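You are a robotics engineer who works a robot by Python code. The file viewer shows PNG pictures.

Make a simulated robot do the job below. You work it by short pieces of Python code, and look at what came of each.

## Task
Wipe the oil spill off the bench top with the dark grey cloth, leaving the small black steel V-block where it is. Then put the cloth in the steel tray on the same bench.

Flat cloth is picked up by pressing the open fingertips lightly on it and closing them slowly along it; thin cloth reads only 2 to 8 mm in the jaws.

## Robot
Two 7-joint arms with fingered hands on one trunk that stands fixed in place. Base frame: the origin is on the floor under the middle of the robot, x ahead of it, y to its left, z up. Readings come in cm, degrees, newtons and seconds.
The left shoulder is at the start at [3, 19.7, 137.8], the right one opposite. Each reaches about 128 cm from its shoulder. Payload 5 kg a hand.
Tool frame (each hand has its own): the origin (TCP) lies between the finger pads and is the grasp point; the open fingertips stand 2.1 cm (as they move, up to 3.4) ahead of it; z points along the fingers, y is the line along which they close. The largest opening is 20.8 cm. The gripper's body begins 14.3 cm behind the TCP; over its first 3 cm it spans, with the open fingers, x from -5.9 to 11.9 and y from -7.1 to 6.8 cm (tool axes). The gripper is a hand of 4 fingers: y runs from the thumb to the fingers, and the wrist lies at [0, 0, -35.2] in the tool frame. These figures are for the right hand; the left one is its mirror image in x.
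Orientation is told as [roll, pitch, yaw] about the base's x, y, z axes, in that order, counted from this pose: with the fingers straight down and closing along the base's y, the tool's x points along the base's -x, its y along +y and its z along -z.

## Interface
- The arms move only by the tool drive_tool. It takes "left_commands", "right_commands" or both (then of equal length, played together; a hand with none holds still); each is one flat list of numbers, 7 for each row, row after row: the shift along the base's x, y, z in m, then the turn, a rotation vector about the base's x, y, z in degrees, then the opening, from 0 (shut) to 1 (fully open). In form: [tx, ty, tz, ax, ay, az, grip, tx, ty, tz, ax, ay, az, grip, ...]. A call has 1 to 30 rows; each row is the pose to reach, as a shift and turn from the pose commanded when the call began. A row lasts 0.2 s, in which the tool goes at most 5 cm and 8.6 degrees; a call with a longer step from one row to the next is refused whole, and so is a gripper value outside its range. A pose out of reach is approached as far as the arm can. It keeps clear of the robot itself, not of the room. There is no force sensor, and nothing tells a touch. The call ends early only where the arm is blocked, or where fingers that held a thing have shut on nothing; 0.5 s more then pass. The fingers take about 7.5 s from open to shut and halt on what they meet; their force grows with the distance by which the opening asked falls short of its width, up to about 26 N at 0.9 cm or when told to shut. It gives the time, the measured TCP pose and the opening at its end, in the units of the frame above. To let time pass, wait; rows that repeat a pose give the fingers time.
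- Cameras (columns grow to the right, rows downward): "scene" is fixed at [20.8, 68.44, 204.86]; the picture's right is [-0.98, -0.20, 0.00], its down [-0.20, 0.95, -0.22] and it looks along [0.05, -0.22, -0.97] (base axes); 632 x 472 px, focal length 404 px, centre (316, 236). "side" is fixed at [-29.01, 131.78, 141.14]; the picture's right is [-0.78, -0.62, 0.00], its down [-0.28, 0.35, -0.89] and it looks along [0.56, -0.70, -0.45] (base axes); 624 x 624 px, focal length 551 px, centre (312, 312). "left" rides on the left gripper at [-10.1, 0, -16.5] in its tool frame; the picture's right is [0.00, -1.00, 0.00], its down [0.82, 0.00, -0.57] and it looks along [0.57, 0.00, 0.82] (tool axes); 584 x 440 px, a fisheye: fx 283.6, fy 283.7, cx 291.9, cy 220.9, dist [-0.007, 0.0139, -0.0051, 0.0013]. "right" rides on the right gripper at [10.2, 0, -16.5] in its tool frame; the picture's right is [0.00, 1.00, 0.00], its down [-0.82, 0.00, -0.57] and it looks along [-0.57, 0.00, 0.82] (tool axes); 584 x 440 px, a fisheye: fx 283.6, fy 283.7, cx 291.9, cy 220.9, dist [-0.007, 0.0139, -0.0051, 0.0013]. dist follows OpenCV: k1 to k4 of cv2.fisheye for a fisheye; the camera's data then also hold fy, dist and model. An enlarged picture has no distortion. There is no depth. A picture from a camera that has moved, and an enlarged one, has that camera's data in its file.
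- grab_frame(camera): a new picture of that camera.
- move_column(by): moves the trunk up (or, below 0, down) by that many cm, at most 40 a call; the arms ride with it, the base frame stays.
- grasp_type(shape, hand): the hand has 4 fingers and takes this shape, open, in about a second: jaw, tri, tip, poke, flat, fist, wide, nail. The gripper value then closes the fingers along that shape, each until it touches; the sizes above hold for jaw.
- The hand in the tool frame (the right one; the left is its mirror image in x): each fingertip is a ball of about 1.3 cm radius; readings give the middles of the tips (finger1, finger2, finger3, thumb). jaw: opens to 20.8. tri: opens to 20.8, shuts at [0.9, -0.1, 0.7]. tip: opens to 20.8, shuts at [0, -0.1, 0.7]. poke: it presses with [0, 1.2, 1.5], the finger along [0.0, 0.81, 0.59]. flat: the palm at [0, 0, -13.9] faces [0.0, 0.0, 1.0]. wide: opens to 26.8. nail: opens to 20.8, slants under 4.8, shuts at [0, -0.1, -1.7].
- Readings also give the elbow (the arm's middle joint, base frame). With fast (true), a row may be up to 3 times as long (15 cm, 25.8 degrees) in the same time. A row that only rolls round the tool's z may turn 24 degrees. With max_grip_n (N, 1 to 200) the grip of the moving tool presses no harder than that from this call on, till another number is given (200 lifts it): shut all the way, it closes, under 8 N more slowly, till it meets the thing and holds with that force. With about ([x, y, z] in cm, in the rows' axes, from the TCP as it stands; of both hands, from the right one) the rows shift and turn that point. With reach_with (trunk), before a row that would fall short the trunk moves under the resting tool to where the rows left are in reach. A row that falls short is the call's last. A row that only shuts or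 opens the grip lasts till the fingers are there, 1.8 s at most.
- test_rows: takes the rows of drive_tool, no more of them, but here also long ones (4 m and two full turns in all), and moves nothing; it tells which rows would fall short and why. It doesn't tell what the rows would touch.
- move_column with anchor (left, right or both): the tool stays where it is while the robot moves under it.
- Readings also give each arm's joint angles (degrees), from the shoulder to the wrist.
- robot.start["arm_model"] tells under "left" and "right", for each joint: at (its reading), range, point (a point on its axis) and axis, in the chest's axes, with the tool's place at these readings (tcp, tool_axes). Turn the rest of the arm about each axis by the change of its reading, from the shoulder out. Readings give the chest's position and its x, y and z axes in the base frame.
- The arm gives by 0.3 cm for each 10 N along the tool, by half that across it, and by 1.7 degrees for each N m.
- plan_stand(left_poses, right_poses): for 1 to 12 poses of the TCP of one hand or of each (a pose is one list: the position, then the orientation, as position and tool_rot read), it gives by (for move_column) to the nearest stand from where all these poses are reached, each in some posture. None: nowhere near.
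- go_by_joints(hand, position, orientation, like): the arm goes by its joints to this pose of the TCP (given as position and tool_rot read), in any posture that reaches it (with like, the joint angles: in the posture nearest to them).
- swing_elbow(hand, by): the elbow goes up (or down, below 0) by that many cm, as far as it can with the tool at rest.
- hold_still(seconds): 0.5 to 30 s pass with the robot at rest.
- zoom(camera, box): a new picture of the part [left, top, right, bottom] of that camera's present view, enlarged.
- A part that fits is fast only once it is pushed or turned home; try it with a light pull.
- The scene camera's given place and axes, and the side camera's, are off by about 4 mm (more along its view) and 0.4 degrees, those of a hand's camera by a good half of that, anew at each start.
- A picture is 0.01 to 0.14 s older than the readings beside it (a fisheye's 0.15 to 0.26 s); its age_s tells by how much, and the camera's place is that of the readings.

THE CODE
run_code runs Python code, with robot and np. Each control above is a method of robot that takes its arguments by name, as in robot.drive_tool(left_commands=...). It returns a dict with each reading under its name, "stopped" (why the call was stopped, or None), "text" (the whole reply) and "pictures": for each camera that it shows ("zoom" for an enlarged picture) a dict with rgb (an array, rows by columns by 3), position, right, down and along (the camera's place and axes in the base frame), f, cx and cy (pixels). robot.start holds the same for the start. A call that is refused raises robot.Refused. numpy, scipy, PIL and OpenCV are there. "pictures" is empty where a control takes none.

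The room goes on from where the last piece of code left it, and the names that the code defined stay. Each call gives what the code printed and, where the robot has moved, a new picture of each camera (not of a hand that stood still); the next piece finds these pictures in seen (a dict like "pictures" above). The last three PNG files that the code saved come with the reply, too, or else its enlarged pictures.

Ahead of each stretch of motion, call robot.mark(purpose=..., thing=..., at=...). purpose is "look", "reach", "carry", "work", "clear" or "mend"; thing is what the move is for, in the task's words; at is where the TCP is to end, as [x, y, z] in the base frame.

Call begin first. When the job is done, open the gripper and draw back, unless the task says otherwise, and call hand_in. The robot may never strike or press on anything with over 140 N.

Request:
begin()

```text
The code runs in /workdir/runs/start0.
time: 0.0
left_position: [48.05, 54.81, 107.37]
left_tool_rot: [0.0, 0.0, 0.0]
left_opening: 20.79
left_shape: jaw
left_fingertips: [[-3.71, 11.69, 0.87], [0.05, 11.68, 0.71], [3.62, 11.76, 0.82], [-0.07, -12.05, 0.61]]
left_joint angles: [15.5, 19.6, -23.0, 115.0, -14.7, 35.4, 64.7]
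left_elbow: [21.63, 41.39, 176.34]
right_position: [71.08, 11.62, 116.26]
right_tool_rot: [0.0, 0.1, 0.1]
right_opening: 20.8
right_shape: jaw
right_fingertips: [[3.7, 11.51, 0.91], [-0.01, 11.6, 0.94], [-3.71, 11.7, 0.88], [-0.12, -11.86, 0.64]]
right_joint angles: [-37.8, 50.9, -18.2, 80.6, -4.7, 58.6, -62.2]
right_elbow: [34.94, -7.14, 171.23]
trunk travel left (down, up): [-23.1, 25.9]
chest position: [0.5, 0.29, 137.65]
chest axes: [[1.0, 0.0, -0.0036], [0.0, 1.0, -0.0024], [0.0036, 0.0024, 1.0]]
at 0 s; pictures: scene, right, left, side
```

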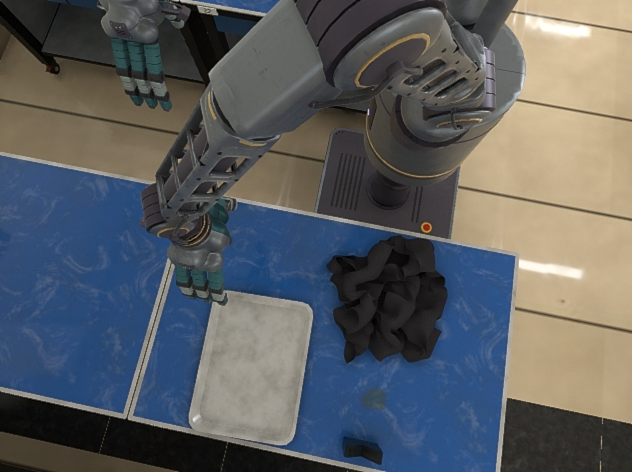

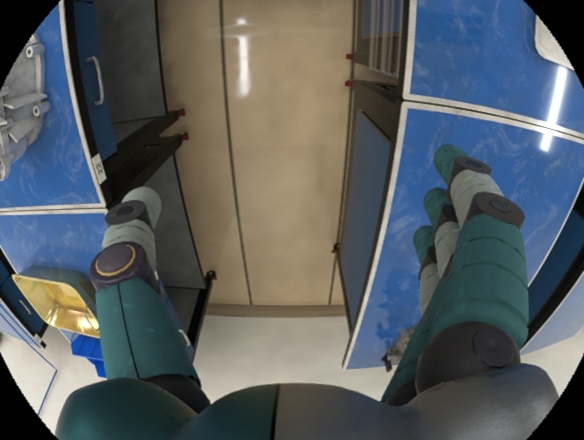

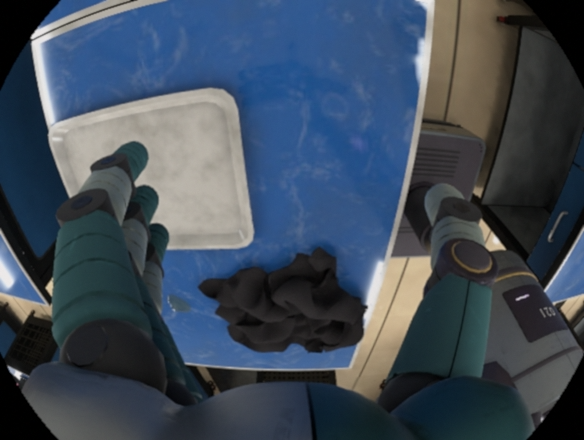

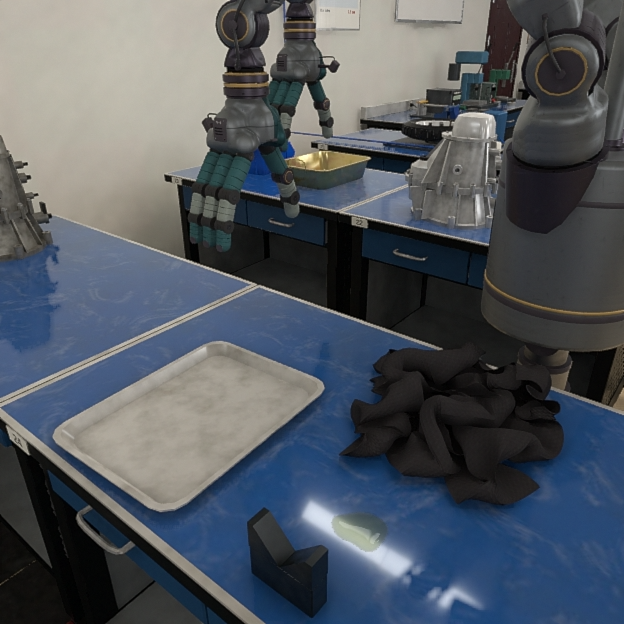

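```python
print(robot.start.keys())
for k,v in robot.start['pictures'].items():
    print(k, {a:b for a,b in v.items() if a!='rgb'})
print(robot.start['arm_model'])
from PIL import Image
z1=robot.zoom(camera='scene',box=[300,340,440,472]); z2=robot.zoom(camera='side',box=[230,450,430,624]); z3=robot.zoom(camera='scene',box=[310,220,470,380])
for z in (z1,z2,z3): print({a:(b if a!='rgb' else b.shape) for a,b in z['pictures']['zoom'].items()})
```

```text
dict_keys(['stopped', 'text', 'time', 'left_position', 'left_tool_rot', 'left_opening', 'left_shape', 'left_fingertips', 'left_joint angles', 'left_elbow', 'right_position', 'right_tool_rot', 'right_opening', 'right_shape', 'right_fingertips', 'right_joint angles', 'right_elbow', 'trunk travel left (down, up)', 'chest position', 'chest axes', 'pictures', 'arm_model'])
scene {'position': array([ 20.8 ,  68.44, 204.86]), 'right': array([-0.9791, -0.2036,  0.    ]), 'down': array([-0.1984,  0.9542, -0.2238]), 'along': array([ 0.0455, -0.2191, -0.9746]), 'f': 403.8, 'cx': 316.0, 'cy': 236.0, 'age_s': 0.029}
right {'position': array([ 61.02,  11.65, 132.78]), 'right': array([ 4.6e-03,  1.0e+00, -9.0e-04]), 'down': array([ 0.821 , -0.0033,  0.5709]), 'along': array([ 0.5709, -0.0034, -0.821 ]), 'f': 283.6, 'cx': 291.9, 'cy': 220.9, 'fy': 283.7, 'dist': array([-0.007 ,  0.0139, -0.0051,  0.0013]), 'model': 'fisheye', 'age_s': 0.184}
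left {'position': array([ 58.19,  54.97, 123.86]), 'right': array([ 5.6e-03, -1.0e+00,  9.0e-04]), 'down': array([-0.8191, -0.0041,  0.5736]), 'along': array([-0.5736, -0.004 , -0.8192]), 'f': 283.6, 'cx': 291.9, 'cy': 220.9, 'fy': 283.7, 'dist': array([-0.007 ,  0.0139, -0.0051,  0.0013]), 'model': 'fisheye', 'age_s': 0.236}
side {'position': array([-29.01, 131.78, 141.14]), 'right': array([-0.781 , -0.6245,  0.    ]), 'down': array([-0.2812,  0.3517, -0.8929]), 'along': array([ 0.5576, -0.6973, -0.4503]), 'f': 551.2, 'cx': 312.0, 'cy': 312.0, 'age_s': 0.032}
{'left': {'at': [15.46, 19.63, -22.97, 115.03, -14.68, 35.41, 64.7], 'range': [[-129.0, 129.0], [-84.0, 118.0], [-147.0, 147.0], [2.0, 147.0], [-164.0, 164.0], [-115.0, 115.0], [-172.0, 172.0]], 'point': [[2.56, 13.29, -16.51], [2.5, 19.36, 0.23], [7.1, 25.17, 12.52], [21.0, 40.74, 39.06], [31.07, 46.71, 30.04], [46.95, 54.23, 5.69], [47.0, 54.26, -1.31]], 'axis': [[-0.0034, 0.3406, 0.9402], [-0.2654, 0.9062, -0.3293], [-0.3207, -0.405, -0.8562], [-0.5992, 0.7869, -0.1478], [-0.529, -0.2505, 0.8108], [-0.4273, 0.9041, 0.0006], [-0.0063, -0.0036, 1.0]], 'slides': [False, False, False, False, False, False, False], 'tcp': [47.17, 54.36, -29.52], 'tool_axes': [[-1.0, 0.0, -0.0063], [0.0, 1.0, 0.0036], [0.0063, 0.0036, -1.0]]}, 'right': {'at': [-37.83, 50.9, -18.22, 80.56, -4.74, 58.61, -62.21], 'range': [[-129.0, 129.0], [-84.0, 118.0], [-147.0, 147.0], [2.0, 147.0], [-164.0, 164.0], [-115.0, 115.0], [-172.0, 172.0]], 'point': [[2.56, -13.88, -16.57], [2.5, -20.02, 0.13], [11.26, -16.73, 11.02], [34.57, -7.48, 33.62], [47.41, -1.11, 30.03], [70.18, 10.9, 14.58], [70.22, 10.93, 7.58]], 'axis': [[0.0034, 0.3452, -0.9386], [-0.6143, 0.7413, 0.2704], [0.6103, 0.229, 0.7584], [-0.427, 0.9014, 0.0714], [0.7584, 0.4001, -0.5147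], [-0.4663, 0.8846, 0.0005], [0.0062, 0.0039, -1.0]], 'slides': [False, False, False, False, False, False, False], 'tcp': [70.4, 11.04, -20.64], 'tool_axes': [[-1.0, 0.0, -0.0062], [0.0, 1.0, 0.0039], [0.0062, 0.0039, -1.0]]}}
{'position': array([ 20.8 ,  68.44, 204.86]), 'right': array([-0.9791, -0.2036,  0.    ]), 'down': array([-0.1984,  0.9542, -0.2238]), 'along': array([ 0.0455, -0.2191, -0.9746]), 'f': 1443.8, 'cx': 122.9, 'cy': -371.9, 'age_s': 0.029, 'rgb': (472, 632, 3)}
{'position': array([-29.01, 131.78, 141.14]), 'right': array([-0.781 , -0.6245,  0.    ]), 'down': array([-0.2812,  0.3517, -0.8929]), 'along': array([ 0.5576, -0.6973, -0.4503]), 'f': 1719.8, 'cx': 255.8, 'cy': -349.4, 'age_s': 0.032, 'rgb': (624, 624, 3)}
{'position': array([ 20.8 ,  68.44, 204.86]), 'right': array([-0.9791, -0.2036,  0.    ]), 'down': array([-0.1984,  0.9542, -0.2238]), 'along': array([ 0.0455, -0.2191, -0.9746]), 'f': 1191.1, 'cx': 97.7, 'cy': 47.2, 'age_s': 0.029, 'rgb': (472, 632, 3)}
at 0 s; pictures: 002_zoom.png, 003_zoom.png, 004_zoom.png
```

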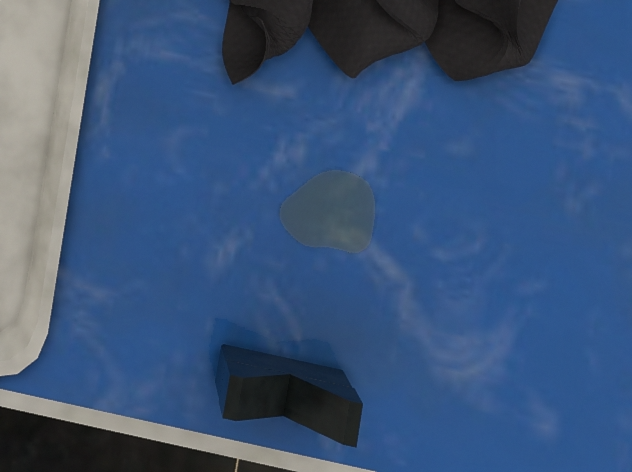

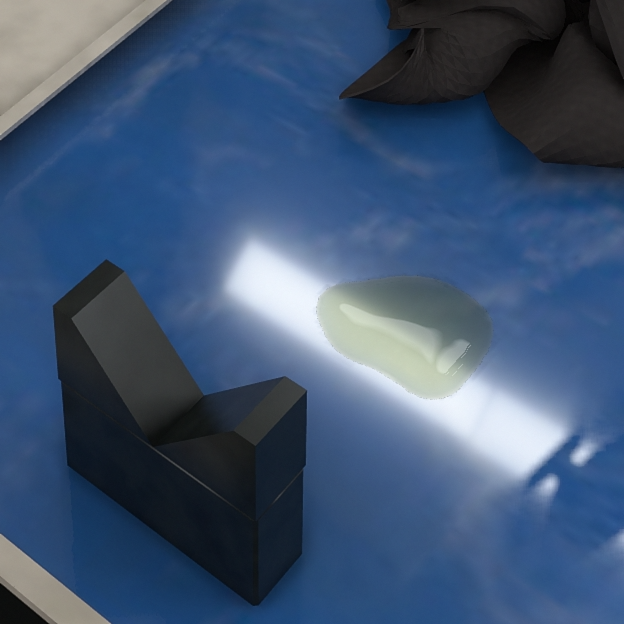

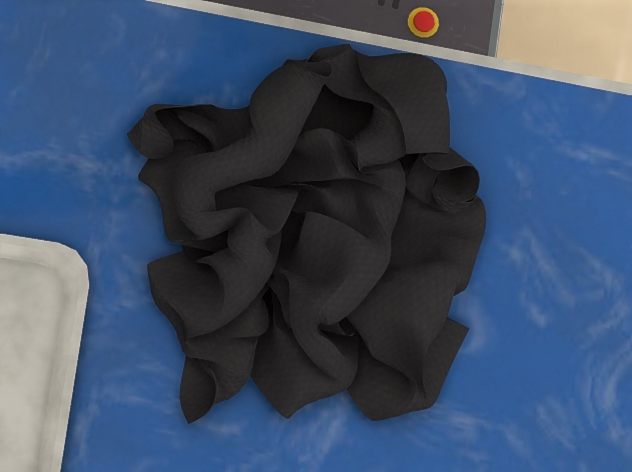

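```python
import cv2
def ray(p,u,v):
    if p.get('model')=='fisheye':
        K=np.array([[p['f'],0,p['cx']],[0,p['fy'],p['cy']],[0,0,1.]])
        x,y=cv2.fisheye.undistortPoints(np.array([[[u,v]]],float),K,np.array(p['dist'],float))[0,0]
    else:
        x,y=(u-p['cx'])/p['f'],(v-p['cy'])/p['f']
    d=p['right']*x+p['down']*y+p['along']
    return np.array(p['position'],float),d/np.linalg.norm(d)
def onz(p,u,v,z):
    o,d=ray(p,u,v); return o+d*(z-o[2])/d[2]
def tri(*obs):
    A=np.zeros((3,3));b=np.zeros(3);rs=[]
    for p,u,v in obs:
        o,d=ray(p,u,v);M=np.eye(3)-np.outer(d,d);A+=M;b+=M@o;rs.append((o,M))
    X=np.linalg.solve(A,b)
    return X.round(2),[round(float(np.linalg.norm(M@(X-o))),2) for o,M in rs]
def proj(p,X):
    d=np.array(X,float)-p['position'];c=np.array([d@p['right'],d@p['down'],d@p['along']])
    if p.get('model')=='fisheye':
        r=np.hypot(c[0],c[1]);th=np.arctan2(r,c[2]);k=p['dist'];td=th*(1+k[0]*th**2+k[1]*th**4+k[2]*th**6+k[3]*th**8)
        return np.array([p['cx']+p['f']*td*c[0]/r,p['cy']+p['fy']*td*c[1]/r])
    return np.array([p['cx']+p['f']*c[0]/c[2],p['cy']+p['f']*c[1]/c[2]])
P0=robot.start['pictures'];sc=P0['scene'];sd=P0['side'];lf=P0['left']
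Z1,Z2,Z3=[z['pictures']['zoom'] for z in (z1,z2,z3)]
print('cloth tip',tri((Z1,233,84),(Z2,339,97)))
print('spill',tri((Z1,330,212),(Z2,405,333)))
print('bench corner',tri((sc,128,418),(sd,0,405)))
print('block top tips',tri((Z1,223,418),(Z2,53,307)),tri((Z1,230,376),(Z2,107,260)),tri((Z1,357,447),(Z2,256,446)),tri((Z1,362,404),(Z2,307,391)))
print('block base',tri((Z1,344,371),(Z2,302,553)))
for n,b in (('a',[330,320,580,520]),('b',[40,320,340,530])):
    z=robot.zoom(camera='side',box=b)['pictures']['zoom']; globals()['ZS'+n]=z
ZT=robot.zoom(camera='scene',box=[170,280,330,460])['pictures']['zoom']
```

```text
cloth tip (array([ 9.97, 76.29, 81.65]), [0.01, 0.01])
spill (array([ 0.12, 84.67, 79.19]), [0.01, 0.01])
bench corner (array([ 68.13, 103.32,  80.27]), [0.61, 0.61])
block top tips (array([ 6.99, 99.15, 88.5 ]), [0.11, 0.11]) (array([ 6.98, 96.2 , 88.58]), [0.04, 0.04]) (array([-2.99, 99.06, 88.42]), [0.1, 0.1]) (array([-2.92, 96.11, 88.41]), [0.03, 0.03])
block base (array([-2.92, 96.18, 79.43]), [0.06, 0.06])
at 0 s; pictures: 005_zoom.png, 006_zoom.png, 007_zoom.png
```

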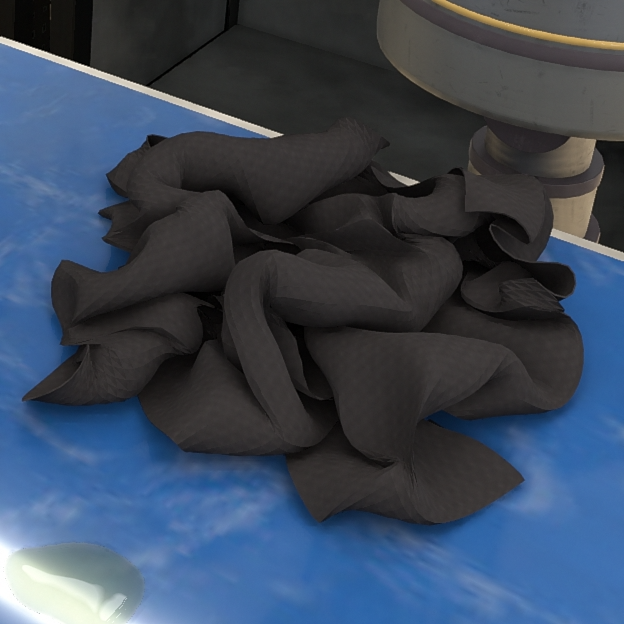

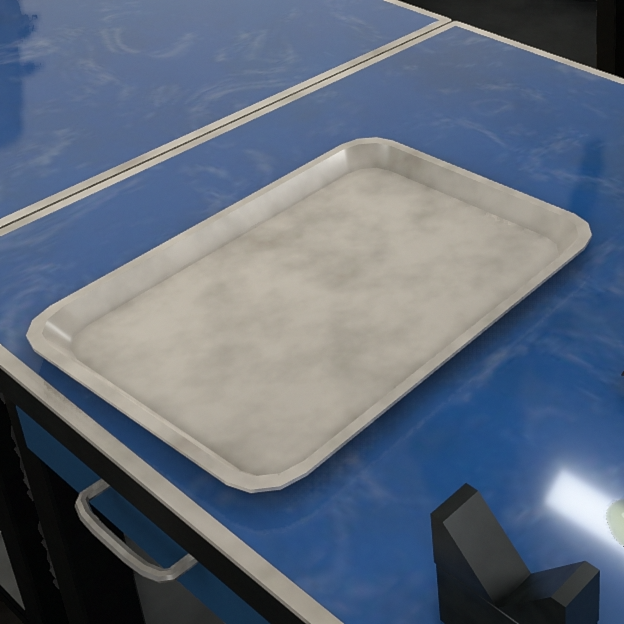

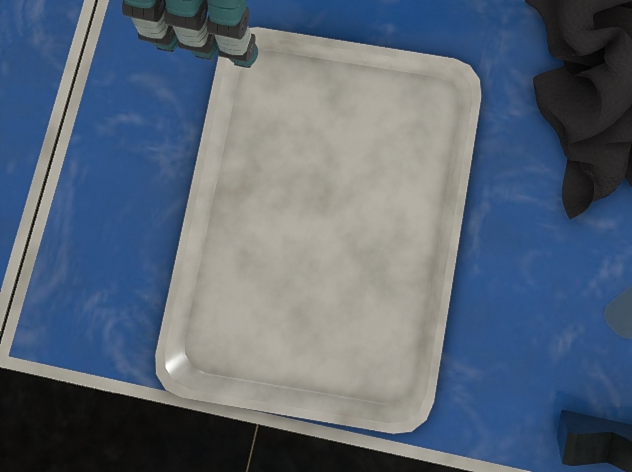

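```python
ZB=79.4
def ortho(p,z,x0=-35,x1=70,y0=30,y1=110,s=8):
    xs=np.arange(x1,x0,-1/s);ys=np.arange(y0,y1,1/s)
    X,Y=np.meshgrid(xs,ys);D=np.stack([X,Y,np.full_like(X,z)],-1)-p['position']
    cx,cy,cz=D@p['right'],D@p['down'],D@p['along']
    if p.get('model')=='fisheye':
        r=np.hypot(cx,cy);th=np.arctan2(r,cz);k=p['dist'];td=th*(1+k[0]*th**2+k[1]*th**4+k[2]*th**6+k[3]*th**8)
        u=p['cx']+p['f']*td*cx/r;v=p['cy']+p['fy']*td*cy/r
    else:
        u=p['cx']+p['f']*cx/cz;v=p['cy']+p['f']*cy/cz
    im=cv2.remap(np.ascontiguousarray(p['rgb']),u.astype('f'),v.astype('f'),cv2.INTER_CUBIC)
    im=(255*(im/255.)**0.7).astype('uint8')
    for x in range(int(np.ceil(x0/10))*10,x1+1,10):
        c=int((x1-x)*s);cv2.line(im,(c,0),(c,im.shape[0]),(255,255,0),1);cv2.putText(im,str(x),(c+2,12),0,.45,(255,255,0),1)
    for y in range(int(np.ceil(y0/10))*10,y1+1,10):
        c=int((y-y0)*s);cv2.line(im,(0,c),(im.shape[1],c),(255,255,0),1);cv2.putText(im,str(y),(2,c-2),0,.45,(255,255,0),1)
    return im
Image.fromarray(ortho(sc,ZB+2)).save('o1.png')
print('tray rim',[onz(ZT,u,v,82).round(1) for u,v in [(474,67),(425,425),(162,385),(230,30)]])
print(tri((ZT,474,67),(ZSb,590,228)),tri((ZT,425,425),(ZSb,254,490)),tri((ZT,162,385),(ZSb,27,335)))
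print('bench corner',tri((ZT,9,357),(sd,4,406)),tri((sc,171,263),(ZSb,455,27)))
print('cloth pts',tri((Z3,469,328),(ZSa,524,481)),tri((Z3,372,420),(ZSa,319,521)),tri((Z3,288,418),(ZSa,183,450)),tri((Z3,149,265),(ZSa,62,261)),tri((Z3,417,386),(ZSa,395,463)))
print('spill',[onz(Z1,u,v,ZB).round(1) for u,v in [(281,212),(335,170),(375,205),(360,253),(305,245)]])
print('spill',[onz(Z2,u,v,ZB).round(1) for u,v in [(317,308),(410,276),(491,328),(435,399)]])
a=(255*(Z3['rgb']/255.)**0.55).astype('uint8');b=(255*(ZSa['rgb']/255.)**0.55).astype('uint8')
Image.fromarray(a).resize((1264,944),Image.LANCZOS).save('c1.png');Image.fromarray(b).resize((1248,1248),Image.LANCZOS).save('c2.png')
```

```text
tray rim [array([23.9, 62.2, 82. ]), array([ 21.2, 100.1,  82. ]), array([ 49.7, 102. ,  82. ]), array([52.3, 63.8, 82. ])]
(array([23.87, 62.13, 81.58]), [0.01, 0.01]) (array([ 21.66, 100.62,  81.98]), [0.71, 0.71]) (array([ 49.81, 102.07,  81.55]), [0.01, 0.01])
bench corner (array([ 67.1 , 102.82,  80.18]), [0.36, 0.36]) (array([58.1 , 54.47, 91.35]), [7.84, 7.84])
cloth pts (array([-16.73,  61.34,  79.65]), [0.18, 0.18]) (array([-8.4 , 72.24, 79.77]), [0.24, 0.24]) (array([ 0.11, 73.66, 81.29]), [0.3, 0.3]) (array([16.78, 61.93, 81.19]), [0.01, 0.01]) (array([-11.22,  68.21,  82.96]), [0.08, 0.08])
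spill [array([ 4.1, 85.5, 79.4]), array([ 0.3, 81.4, 79.4]), array([-3.3, 83.4, 79.4]), array([-2.8, 87.2, 79.4]), array([ 1.7, 87.5, 79.4])]
spill [array([ 3.9, 86.1, 79.4]), array([ 1.7, 82. , 79.4]), array([-2.8, 82.2, 79.4]), array([-3. , 86.9, 79.4])]
at 0 s; pictures: o1.png, c1.png, c2.png
```

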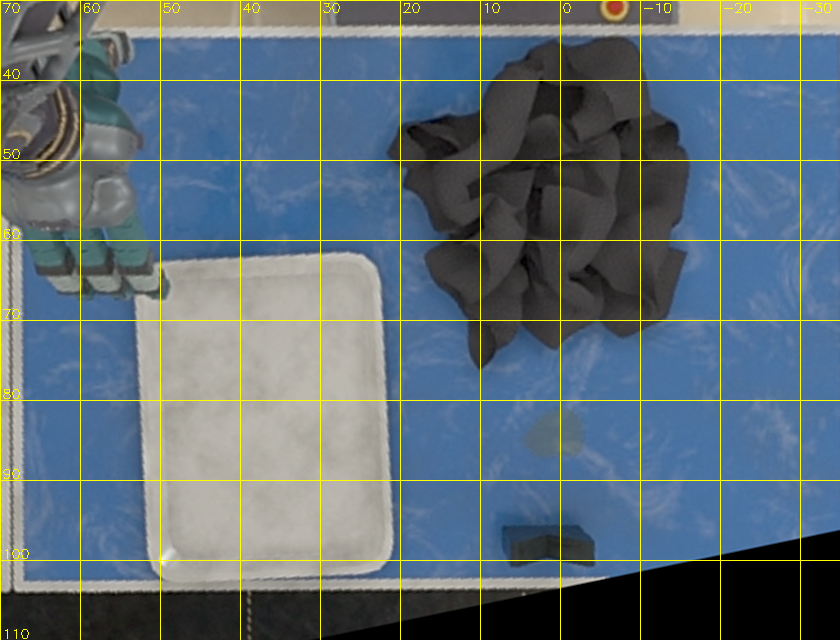

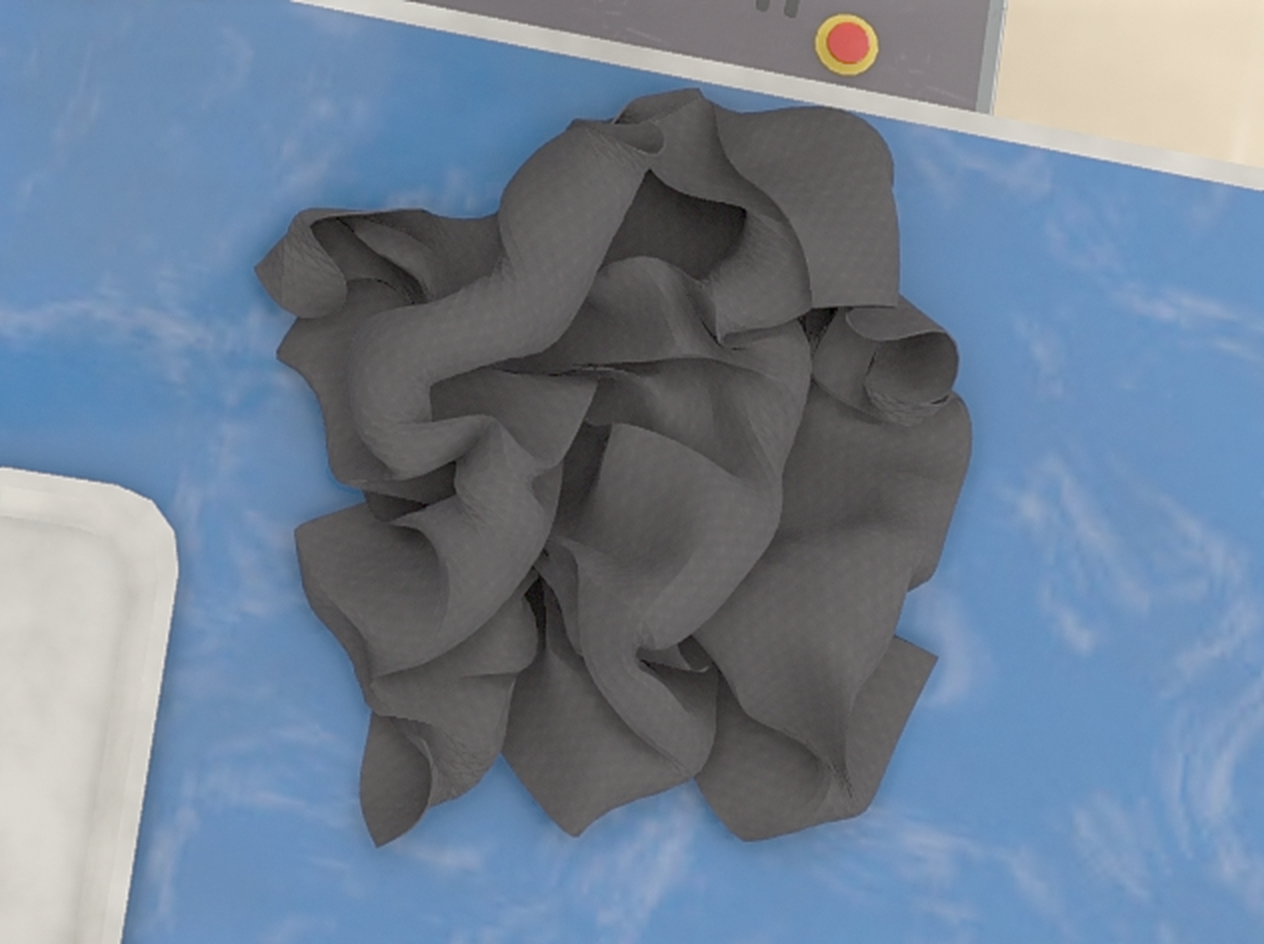

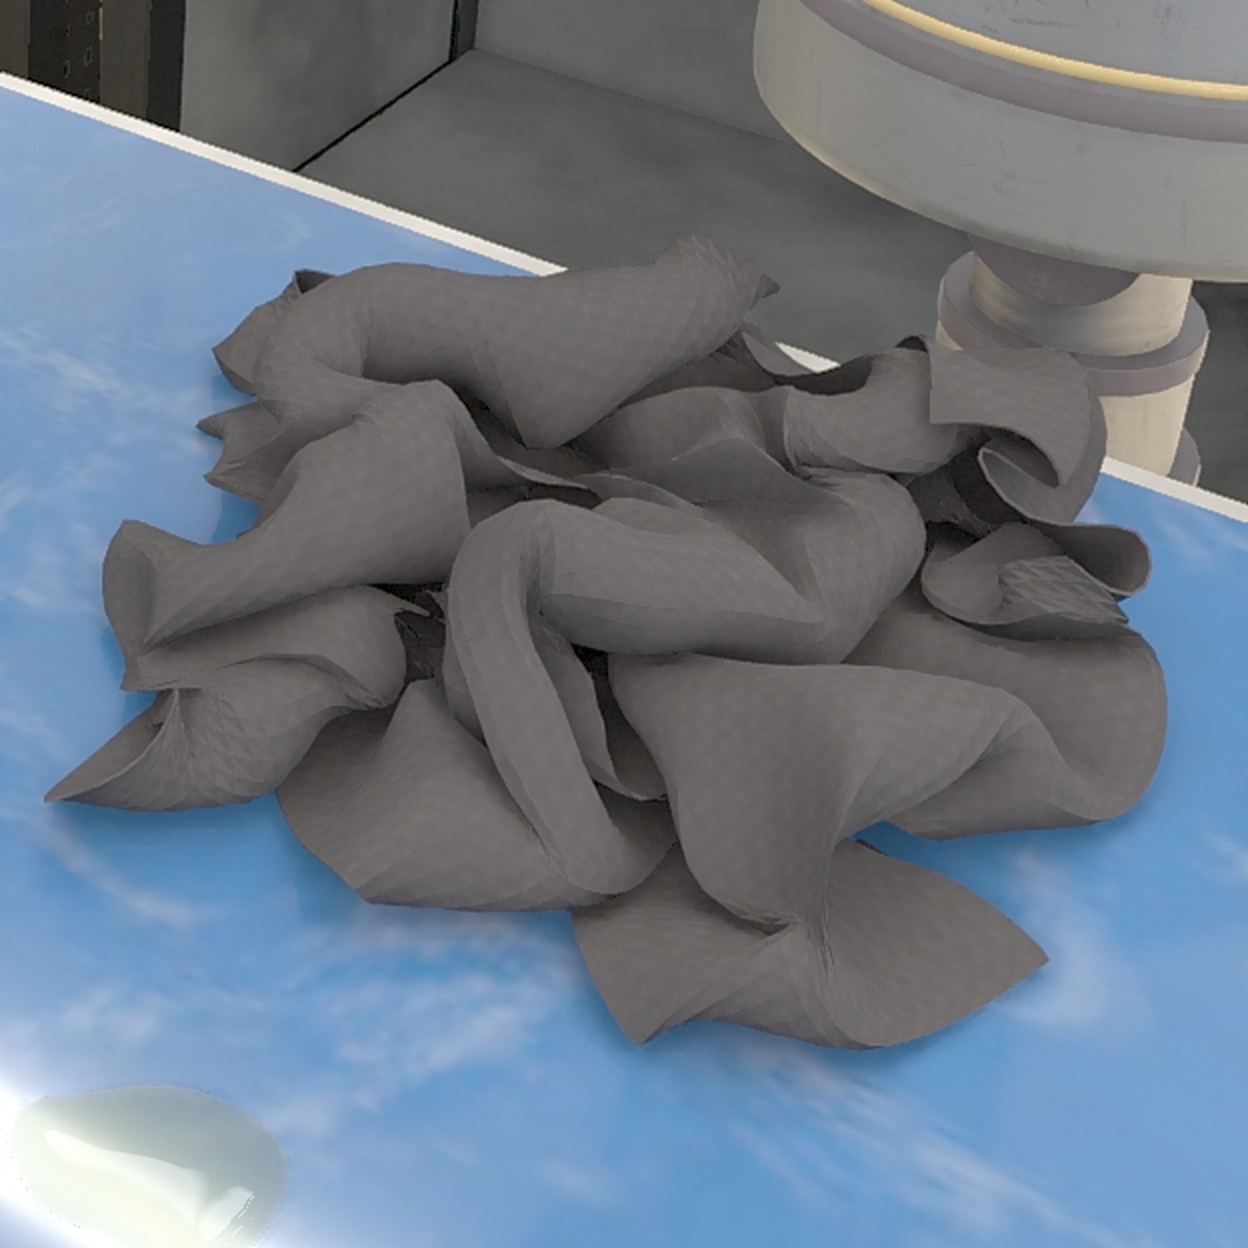

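```python
from scipy.spatial.transform import Rotation as Rot
from scipy.interpolate import PchipInterpolator
cmd={'p':np.array(robot.start['left_position'],float),'R':Rot.identity(),'g':1.0}
def mkrows(poses):
    rows=[]
    for p,e,g in poses:
        R=Rot.from_euler('xyz',e,degrees=True)
        rows+=list((np.array(p)-cmd['p'])/100)+list((R*cmd['R'].inv()).as_rotvec(degrees=True))+[float(np.clip(g,0,1))]
    return [float(x) for x in rows]
def path(wps,v=4.0,w=7.0,nmin=2):
    W=[np.r_[cmd['p'],cmd['R'].as_euler('xyz',degrees=True),cmd['g']]]+[np.r_[p,e,g] for p,e,g in wps]
    W=np.array(W,float)
    d=np.maximum(np.linalg.norm(np.diff(W[:,:3],axis=0),axis=1)/v,np.linalg.norm(np.diff(W[:,3:6],axis=0),axis=1)/w)+1e-6
    s=np.r_[0,np.cumsum(d)];f=PchipInterpolator(s,W)
    n=max(nmin,int(np.ceil(s[-1]))+1)
    while True:
        wt=np.minimum(1,np.minimum(np.arange(1,n+1),np.arange(n,0,-1))/2.5);t=np.r_[0,np.cumsum(wt)]/wt.sum()*s[-1]
        Q=f(np.clip(t,0,s[-1]))
        if np.linalg.norm(np.diff(Q[:,:3],axis=0),axis=1).max()<=v*1.1 and np.linalg.norm(np.diff(Q[:,3:6],axis=0),axis=1).max()<=w*1.1:break
        n+=1
    return [(q[:3],q[3:6],q[6]) for q in Q[1:]]
def show(r):
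    for k in ('stopped','time','left_position','left_tool_rot','left_opening','left_fingertips','left_joint angles','left_elbow'):print(k,r.get(k))
def play(poses,**kw):
    global last
    for i in range(0,len(poses),30):
        ch=poses[i:i+30]
        r=robot.drive_tool(left_commands=mkrows(ch),**kw);last=r
        if r['stopped']:
            print('STOPPED',r['text']);cmd.update(p=np.array(r['left_position'],float),R=Rot.from_euler('xyz',r['left_tool_rot'],degrees=True));return r
        p,e,g=ch[-1];cmd.update(p=np.array(p,float),R=Rot.from_euler('xyz',e,degrees=True),g=float(g))
    return r
print(robot.test_rows(left_commands=mkrows([([20,57,104],[0,0,0],1),([0.3,58,95],[0,0,0],1),([0.3,58,82],[0,0,0],1),([0.3,87,82],[0,0,0],1),([0,75,120],[0,0,0],1),([37,82,125],[0,0,-90],1),([37,82,88],[0,0,-90],1)]))['text'])
print(robot.test_rows(left_commands=mkrows([([20,57,104],[0,0,0],1),([0.3,58,95],[0,0,0],1),([0.3,58,82],[0,0,0],1),([0.3,87,82],[0,0,0],1),([0,75,120],[0,0,0],1),([37,82,125],[0,0,90],1),([37,82,88],[0,0,90],1)]))['text'])
print(tri((Z3,322,325),(ZSa,270,270)),tri((Z3,247,212),(ZSa,220,192)),tri((Z3,405,153),(ZSa,466,211)),tri((Z3,448,153),(ZSa,529,242)))
```

```text
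every row is in reach
left fingertips at the last pose, as now bent (base frame): [[48.5, 78.2, 87.4], [48.5, 81.9, 87.4], [48.5, 85.6, 87.4], [24.8, 81.9, 87.6]]
every row is in reach
left fingertips at the last pose, as now bent (base frame): [[25.1, 85.6, 87.4], [25.1, 81.9, 87.4], [25.1, 78.2, 87.4], [48.8, 81.9, 87.6]]
(array([-0.17, 64.42, 89.52]), [0.2, 0.2]) (array([ 8.32, 55.12, 87.17]), [0.26, 0.26]) (array([-6.16, 46.12, 86.87]), [0.32, 0.32]) (array([-10.57,  45.07,  85.59]), [0.18, 0.18])
at 0 s; pictures: scene, side
```

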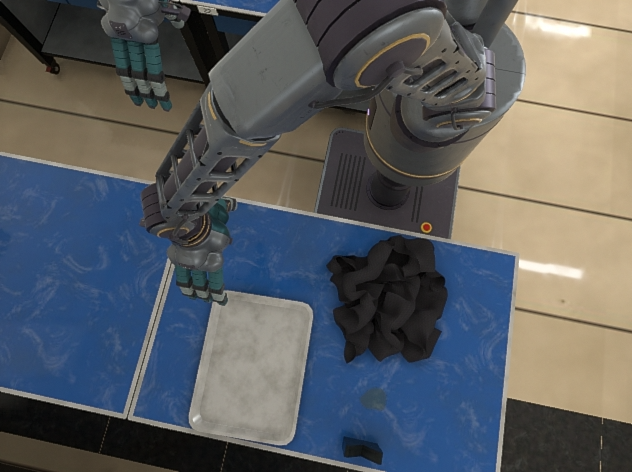

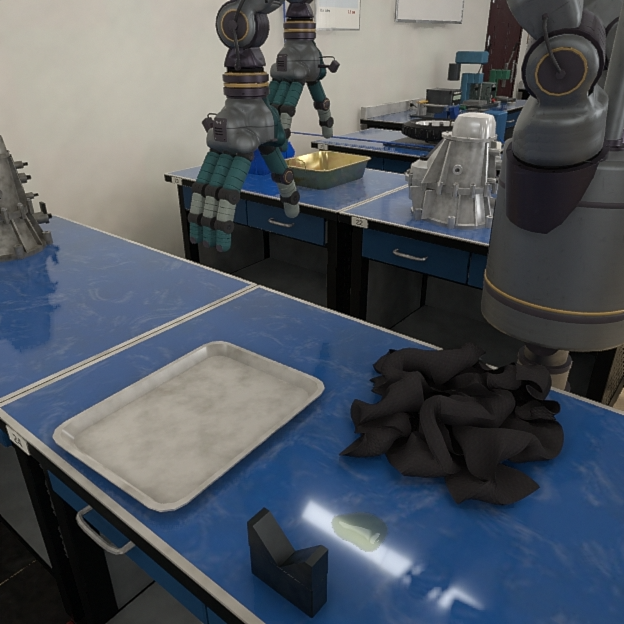

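```python
robot.mark(purpose='reach',thing='dark grey cloth',at=[0.5,57,82.5])
r=play(path([([14,56.6,102],[0,0,0],1),([0.5,57,94],[0,0,0],1)]));show(r)
```

```text
stopped None
time 3.7
left_position [0.46, 57.02, 94.2]
left_tool_rot [-0.1, -0.1, -0.1]
left_opening 20.79
left_fingertips [[-3.71, 11.69, 0.87], [0.05, 11.68, 0.71], [3.62, 11.76, 0.82], [-0.07, -12.05, 0.61]]
left_joint angles [97.6, 16.6, 3.6, 142.3, 23.3, 1.3, -27.6]
left_elbow [0.77, 51.7, 173.69]
at 4 s; pictures: scene, left, side
```

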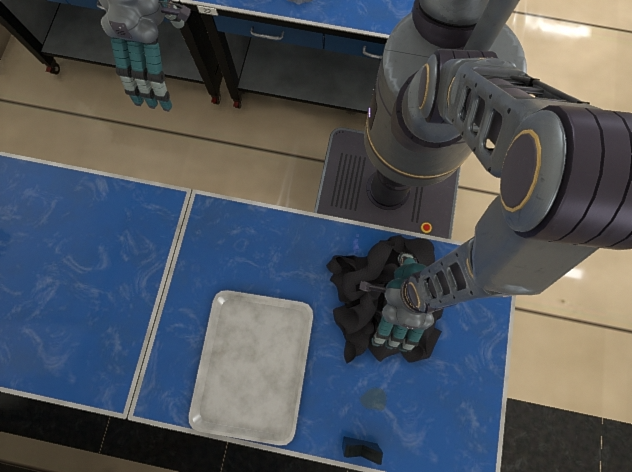

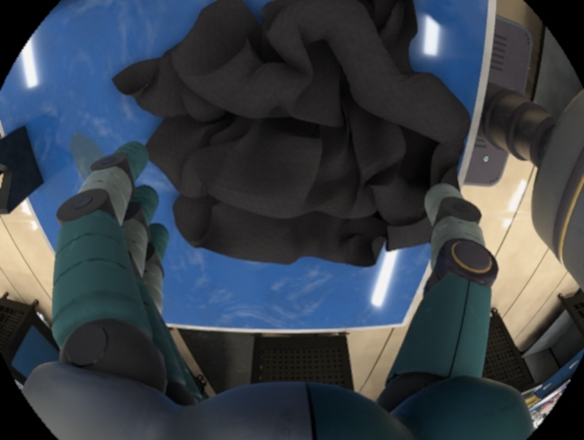

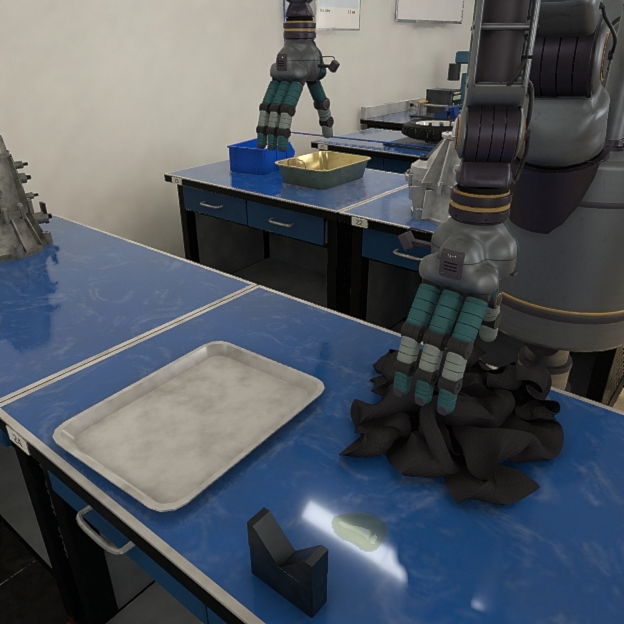

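```python
R0=np.array([[-1,0,0],[0,1,0],[0,0,-1.]]).T
def tips(r):
    R=Rot.from_euler('xyz',r['left_tool_rot'],degrees=True).as_matrix()@R0
    return np.array(r['left_position'])+np.array(r['left_fingertips'])@R.T
T=tips(last);print(T)
L1=seen['left']
def ann(p,pts,name,rad=1.3,gam=0.7,s=1):
    im=(255*(p['rgb']/255.)**gam).astype('uint8').copy()
    if s!=1: im=cv2.resize(im,None,fx=s,fy=s,interpolation=cv2.INTER_CUBIC)
    for X in pts:
        uv=proj(p,X)*s;rr=rad*p['f']/((X-p['position'])@p['along'] if p.get('model')!='fisheye' else np.linalg.norm(X-p['position']))*s
        cv2.circle(im,tuple(int(round(a)) for a in uv),max(1,int(rr)),(255,0,0),1)
    Image.fromarray(im).save(name)
A=robot.zoom(camera='side',box=[375,330,485,440])['pictures']['zoom'];ann(A,T,'a.png')
B=robot.zoom(camera='scene',box=[350,290,456,369])['pictures']['zoom'];ann(B,T,'b.png')
ann(L1,[np.array(x) for x in ([9.97,76.29,81.65],[-16.73,61.34,79.65],[-8.4,72.24,79.77],[0.11,73.66,81.29],[16.78,61.93,81.19],[-2.92,96.18,79.43],[7,96.2,79.43])],'c.png',rad=0.3,s=2)
print(robot.test_rows(left_commands=mkrows([([0.5,57,88],[0,0,0],1),([0.5,57,82],[0,0,0],1)]))['text'])
```

```text
[[ 4.19194295 68.70196809 93.31607496]
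 [ 0.43165815 68.69881028 93.46952949]
 [-3.13799945 68.78484853 93.35315938]
 [ 0.50999469 44.96884809 93.61115521]]
every row is in reach
left fingertips at the last pose, as now bent (base frame): [[4.0, 68.6, 81.4], [0.3, 68.6, 81.4], [-3.4, 68.6, 81.4], [0.3, 44.9, 81.6]]
at 4 s; pictures: scene, side, a.png, b.png, c.png
```

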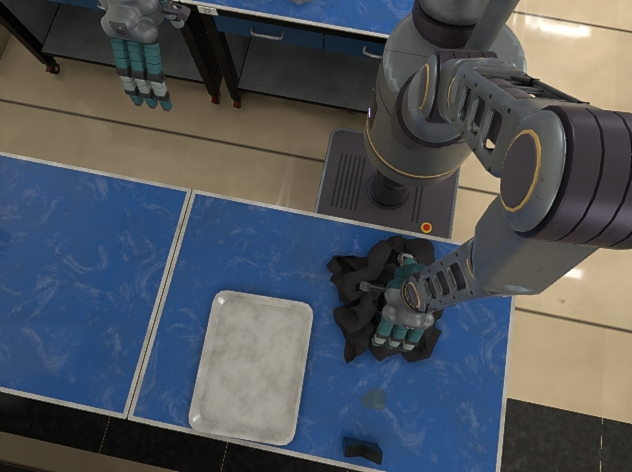

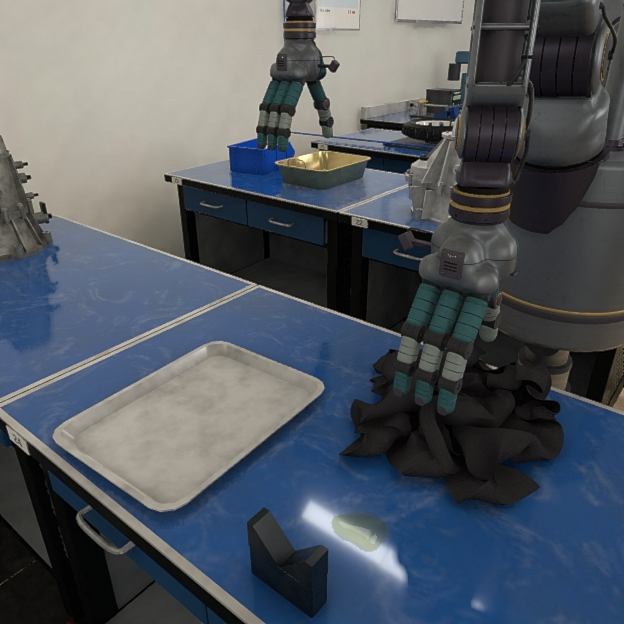

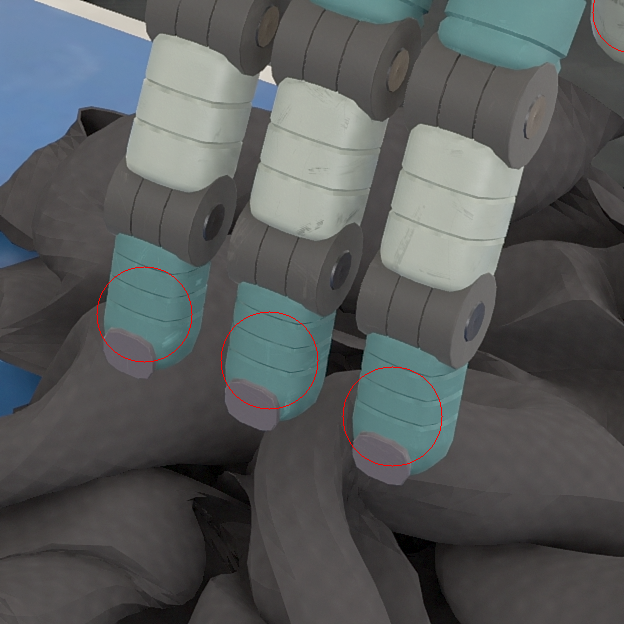

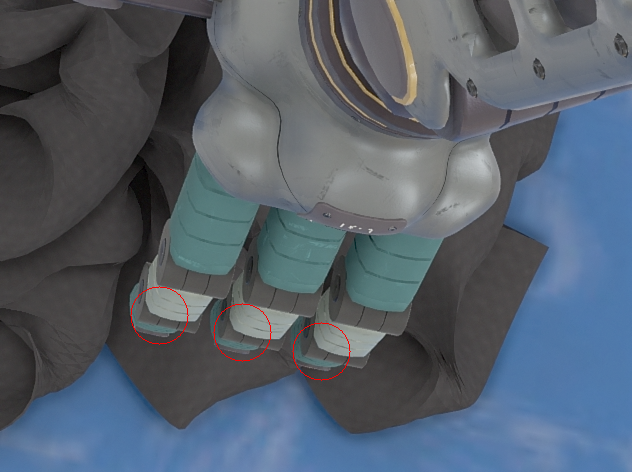

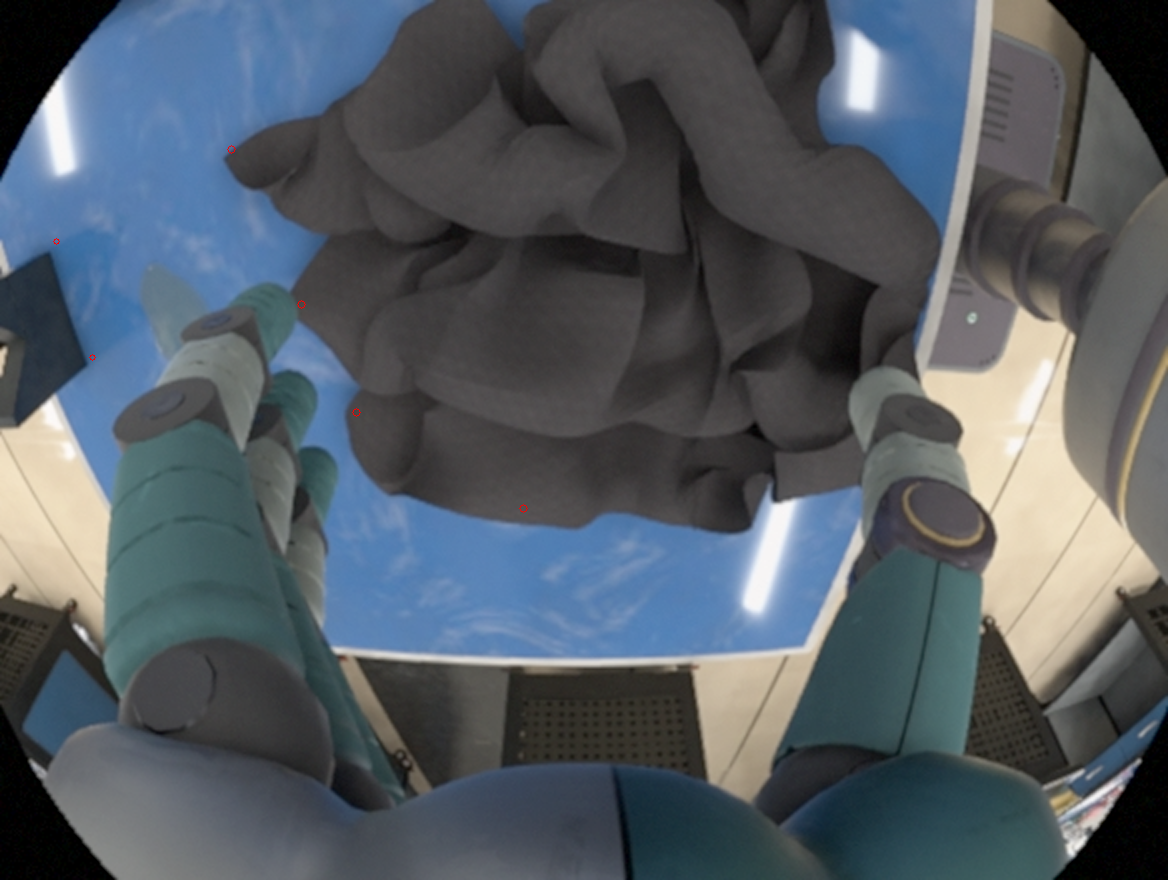

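```python
for t in T[:3]:
    a=proj(A,t)+[9,9];b=proj(B,t)+[-4,-5]
    print(tri((A,*a),(B,*b))[0]-t)
print(tri((L1,87/2,364/2),(Z1,344,371),(Z2,302,553)),tri((L1,87/2,364/2),(Z1,344,371)))
print(tri((L1,50/2,252/2),(Z1,223,344)))
print(tri((L1,224/2,158/2),(Z1,233,84),(Z2,339,97)),tri((L1,224/2,158/2),(lf,198,287)))
print('bench corner',tri((L1,808/2,654/2),(sc,519,256)),tri((L1,808/2,654/2),(sc,519,256),(lf,351,370)))
S1=seen['scene'];D1=seen['side']
print(tri((S1,192,190),(D1,258,285)))
```

```text
[ 0.00805705 -0.25196809 -0.44607496]
[-0.00165815 -0.24881028 -0.43952949]
[-0.02200055 -0.24484853 -0.42315938]
(array([-3.03, 96.29, 79.9 ]), [0.22, 0.28, 0.17]) (array([-2.88, 95.9 , 80.43]), [0.11, 0.11])
(array([ 6.71, 95.94, 80.44]), [0.25, 0.25])
(array([ 9.78, 76.47, 81.97]), [0.27, 0.29, 0.09]) (array([ 9.56, 76.71, 81.58]), [0.16, 0.16])
bench corner (array([-36.95,  33.79,  80.19]), [0.03, 0.03]) (array([-36.87,  33.66,  80.41]), [0.26, 0.16, 0.41])
(array([69.16, 33.25, 79.72]), [0.33, 0.33])
at 4 s; pictures: none, as the robot has not moved
```

```python
ZB=80.0
r=play(path([([0.5,57,82.7],[0,0,0],1)],v=1.8));show(r);print(tips(r))
A=robot.zoom(camera='side',box=[320,300,580,560])['pictures']['zoom'];ann(A,[],'a.png',gam=.6)
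```

```text
stopped None
time 6.6
left_position [0.22, 56.95, 82.96]
left_tool_rot [0.0, 0.0, 0.0]
left_opening 20.8
left_fingertips [[-3.71, 11.69, 0.87], [0.05, 11.68, 0.71], [3.62, 11.76, 0.82], [-0.07, -12.05, 0.61]]
left_joint angles [103.8, 34.3, 10.7, 137.1, 19.6, -11.8, -26.0]
left_elbow [-3.59, 60.5, 162.76]
[[ 3.93 68.64 82.09]
 [ 0.17 68.63 82.25]
 [-3.4  68.71 82.14]
 [ 0.29 44.9  82.35]]
at 7 s; pictures: scene, left, side, a.png
```

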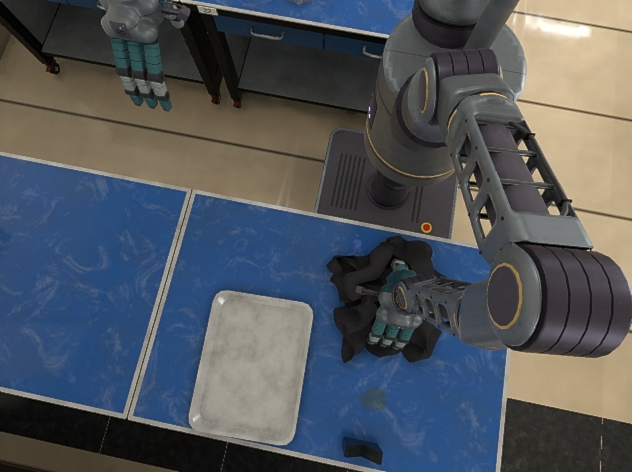

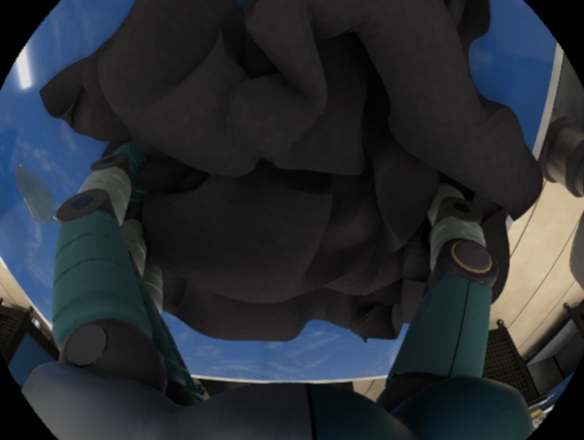

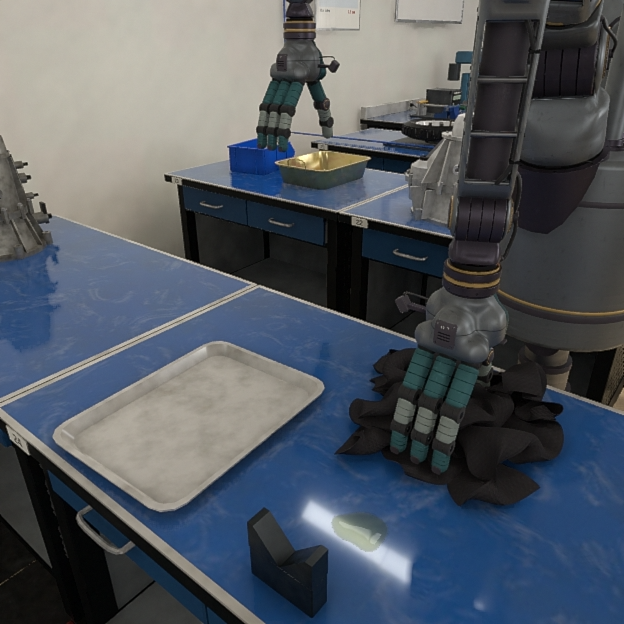

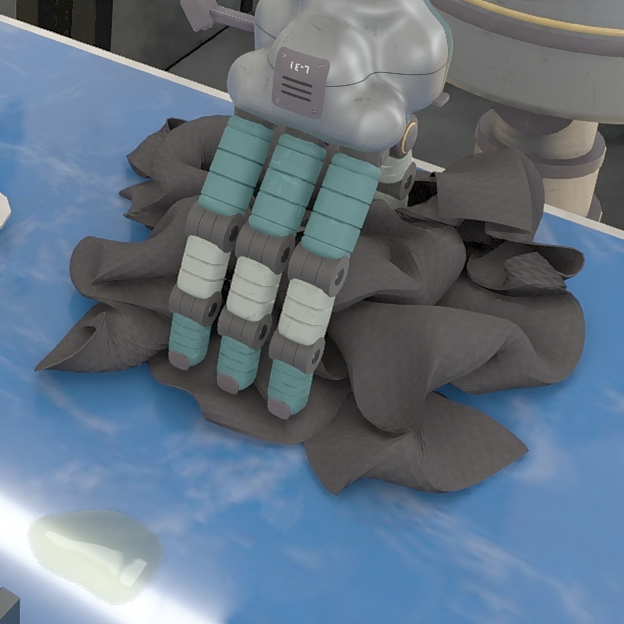

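```python
def zc(g): return 82.35+1.3*(1-(2*g-1)**2)
gs=np.linspace(1,0,39)[1:]
r=play([([0.5,57,zc(g)],[0,0,0],g) for g in gs[:26]]);show(r);print(tips(r))
A=robot.zoom(camera='side',box=[320,300,580,560])['pictures']['zoom'];ann(A,[],'a.png',gam=.6)
```

```text
stopped None
time 19.1
left_position [0.22, 57.1, 83.75]
left_tool_rot [0.0, 0.1, 0.0]
left_opening 6.11
left_fingertips [[-3.73, 4.33, 0.78], [0.02, 4.33, 0.79], [3.75, 4.45, 0.77], [-0.08, -4.5, 0.55]]
left_joint angles [103.3, 33.0, 10.2, 137.5, 19.8, -10.8, -25.9]
left_elbow [-3.23, 59.93, 163.59]
[[ 3.94863296 61.43       82.96349111]
 [ 0.19862122 61.43       82.96003611]
 [-3.53133819 61.55       82.98654615]
 [ 0.29903995 52.6        83.19986121]]
at 20 s; pictures: scene, left, side, a.png
```

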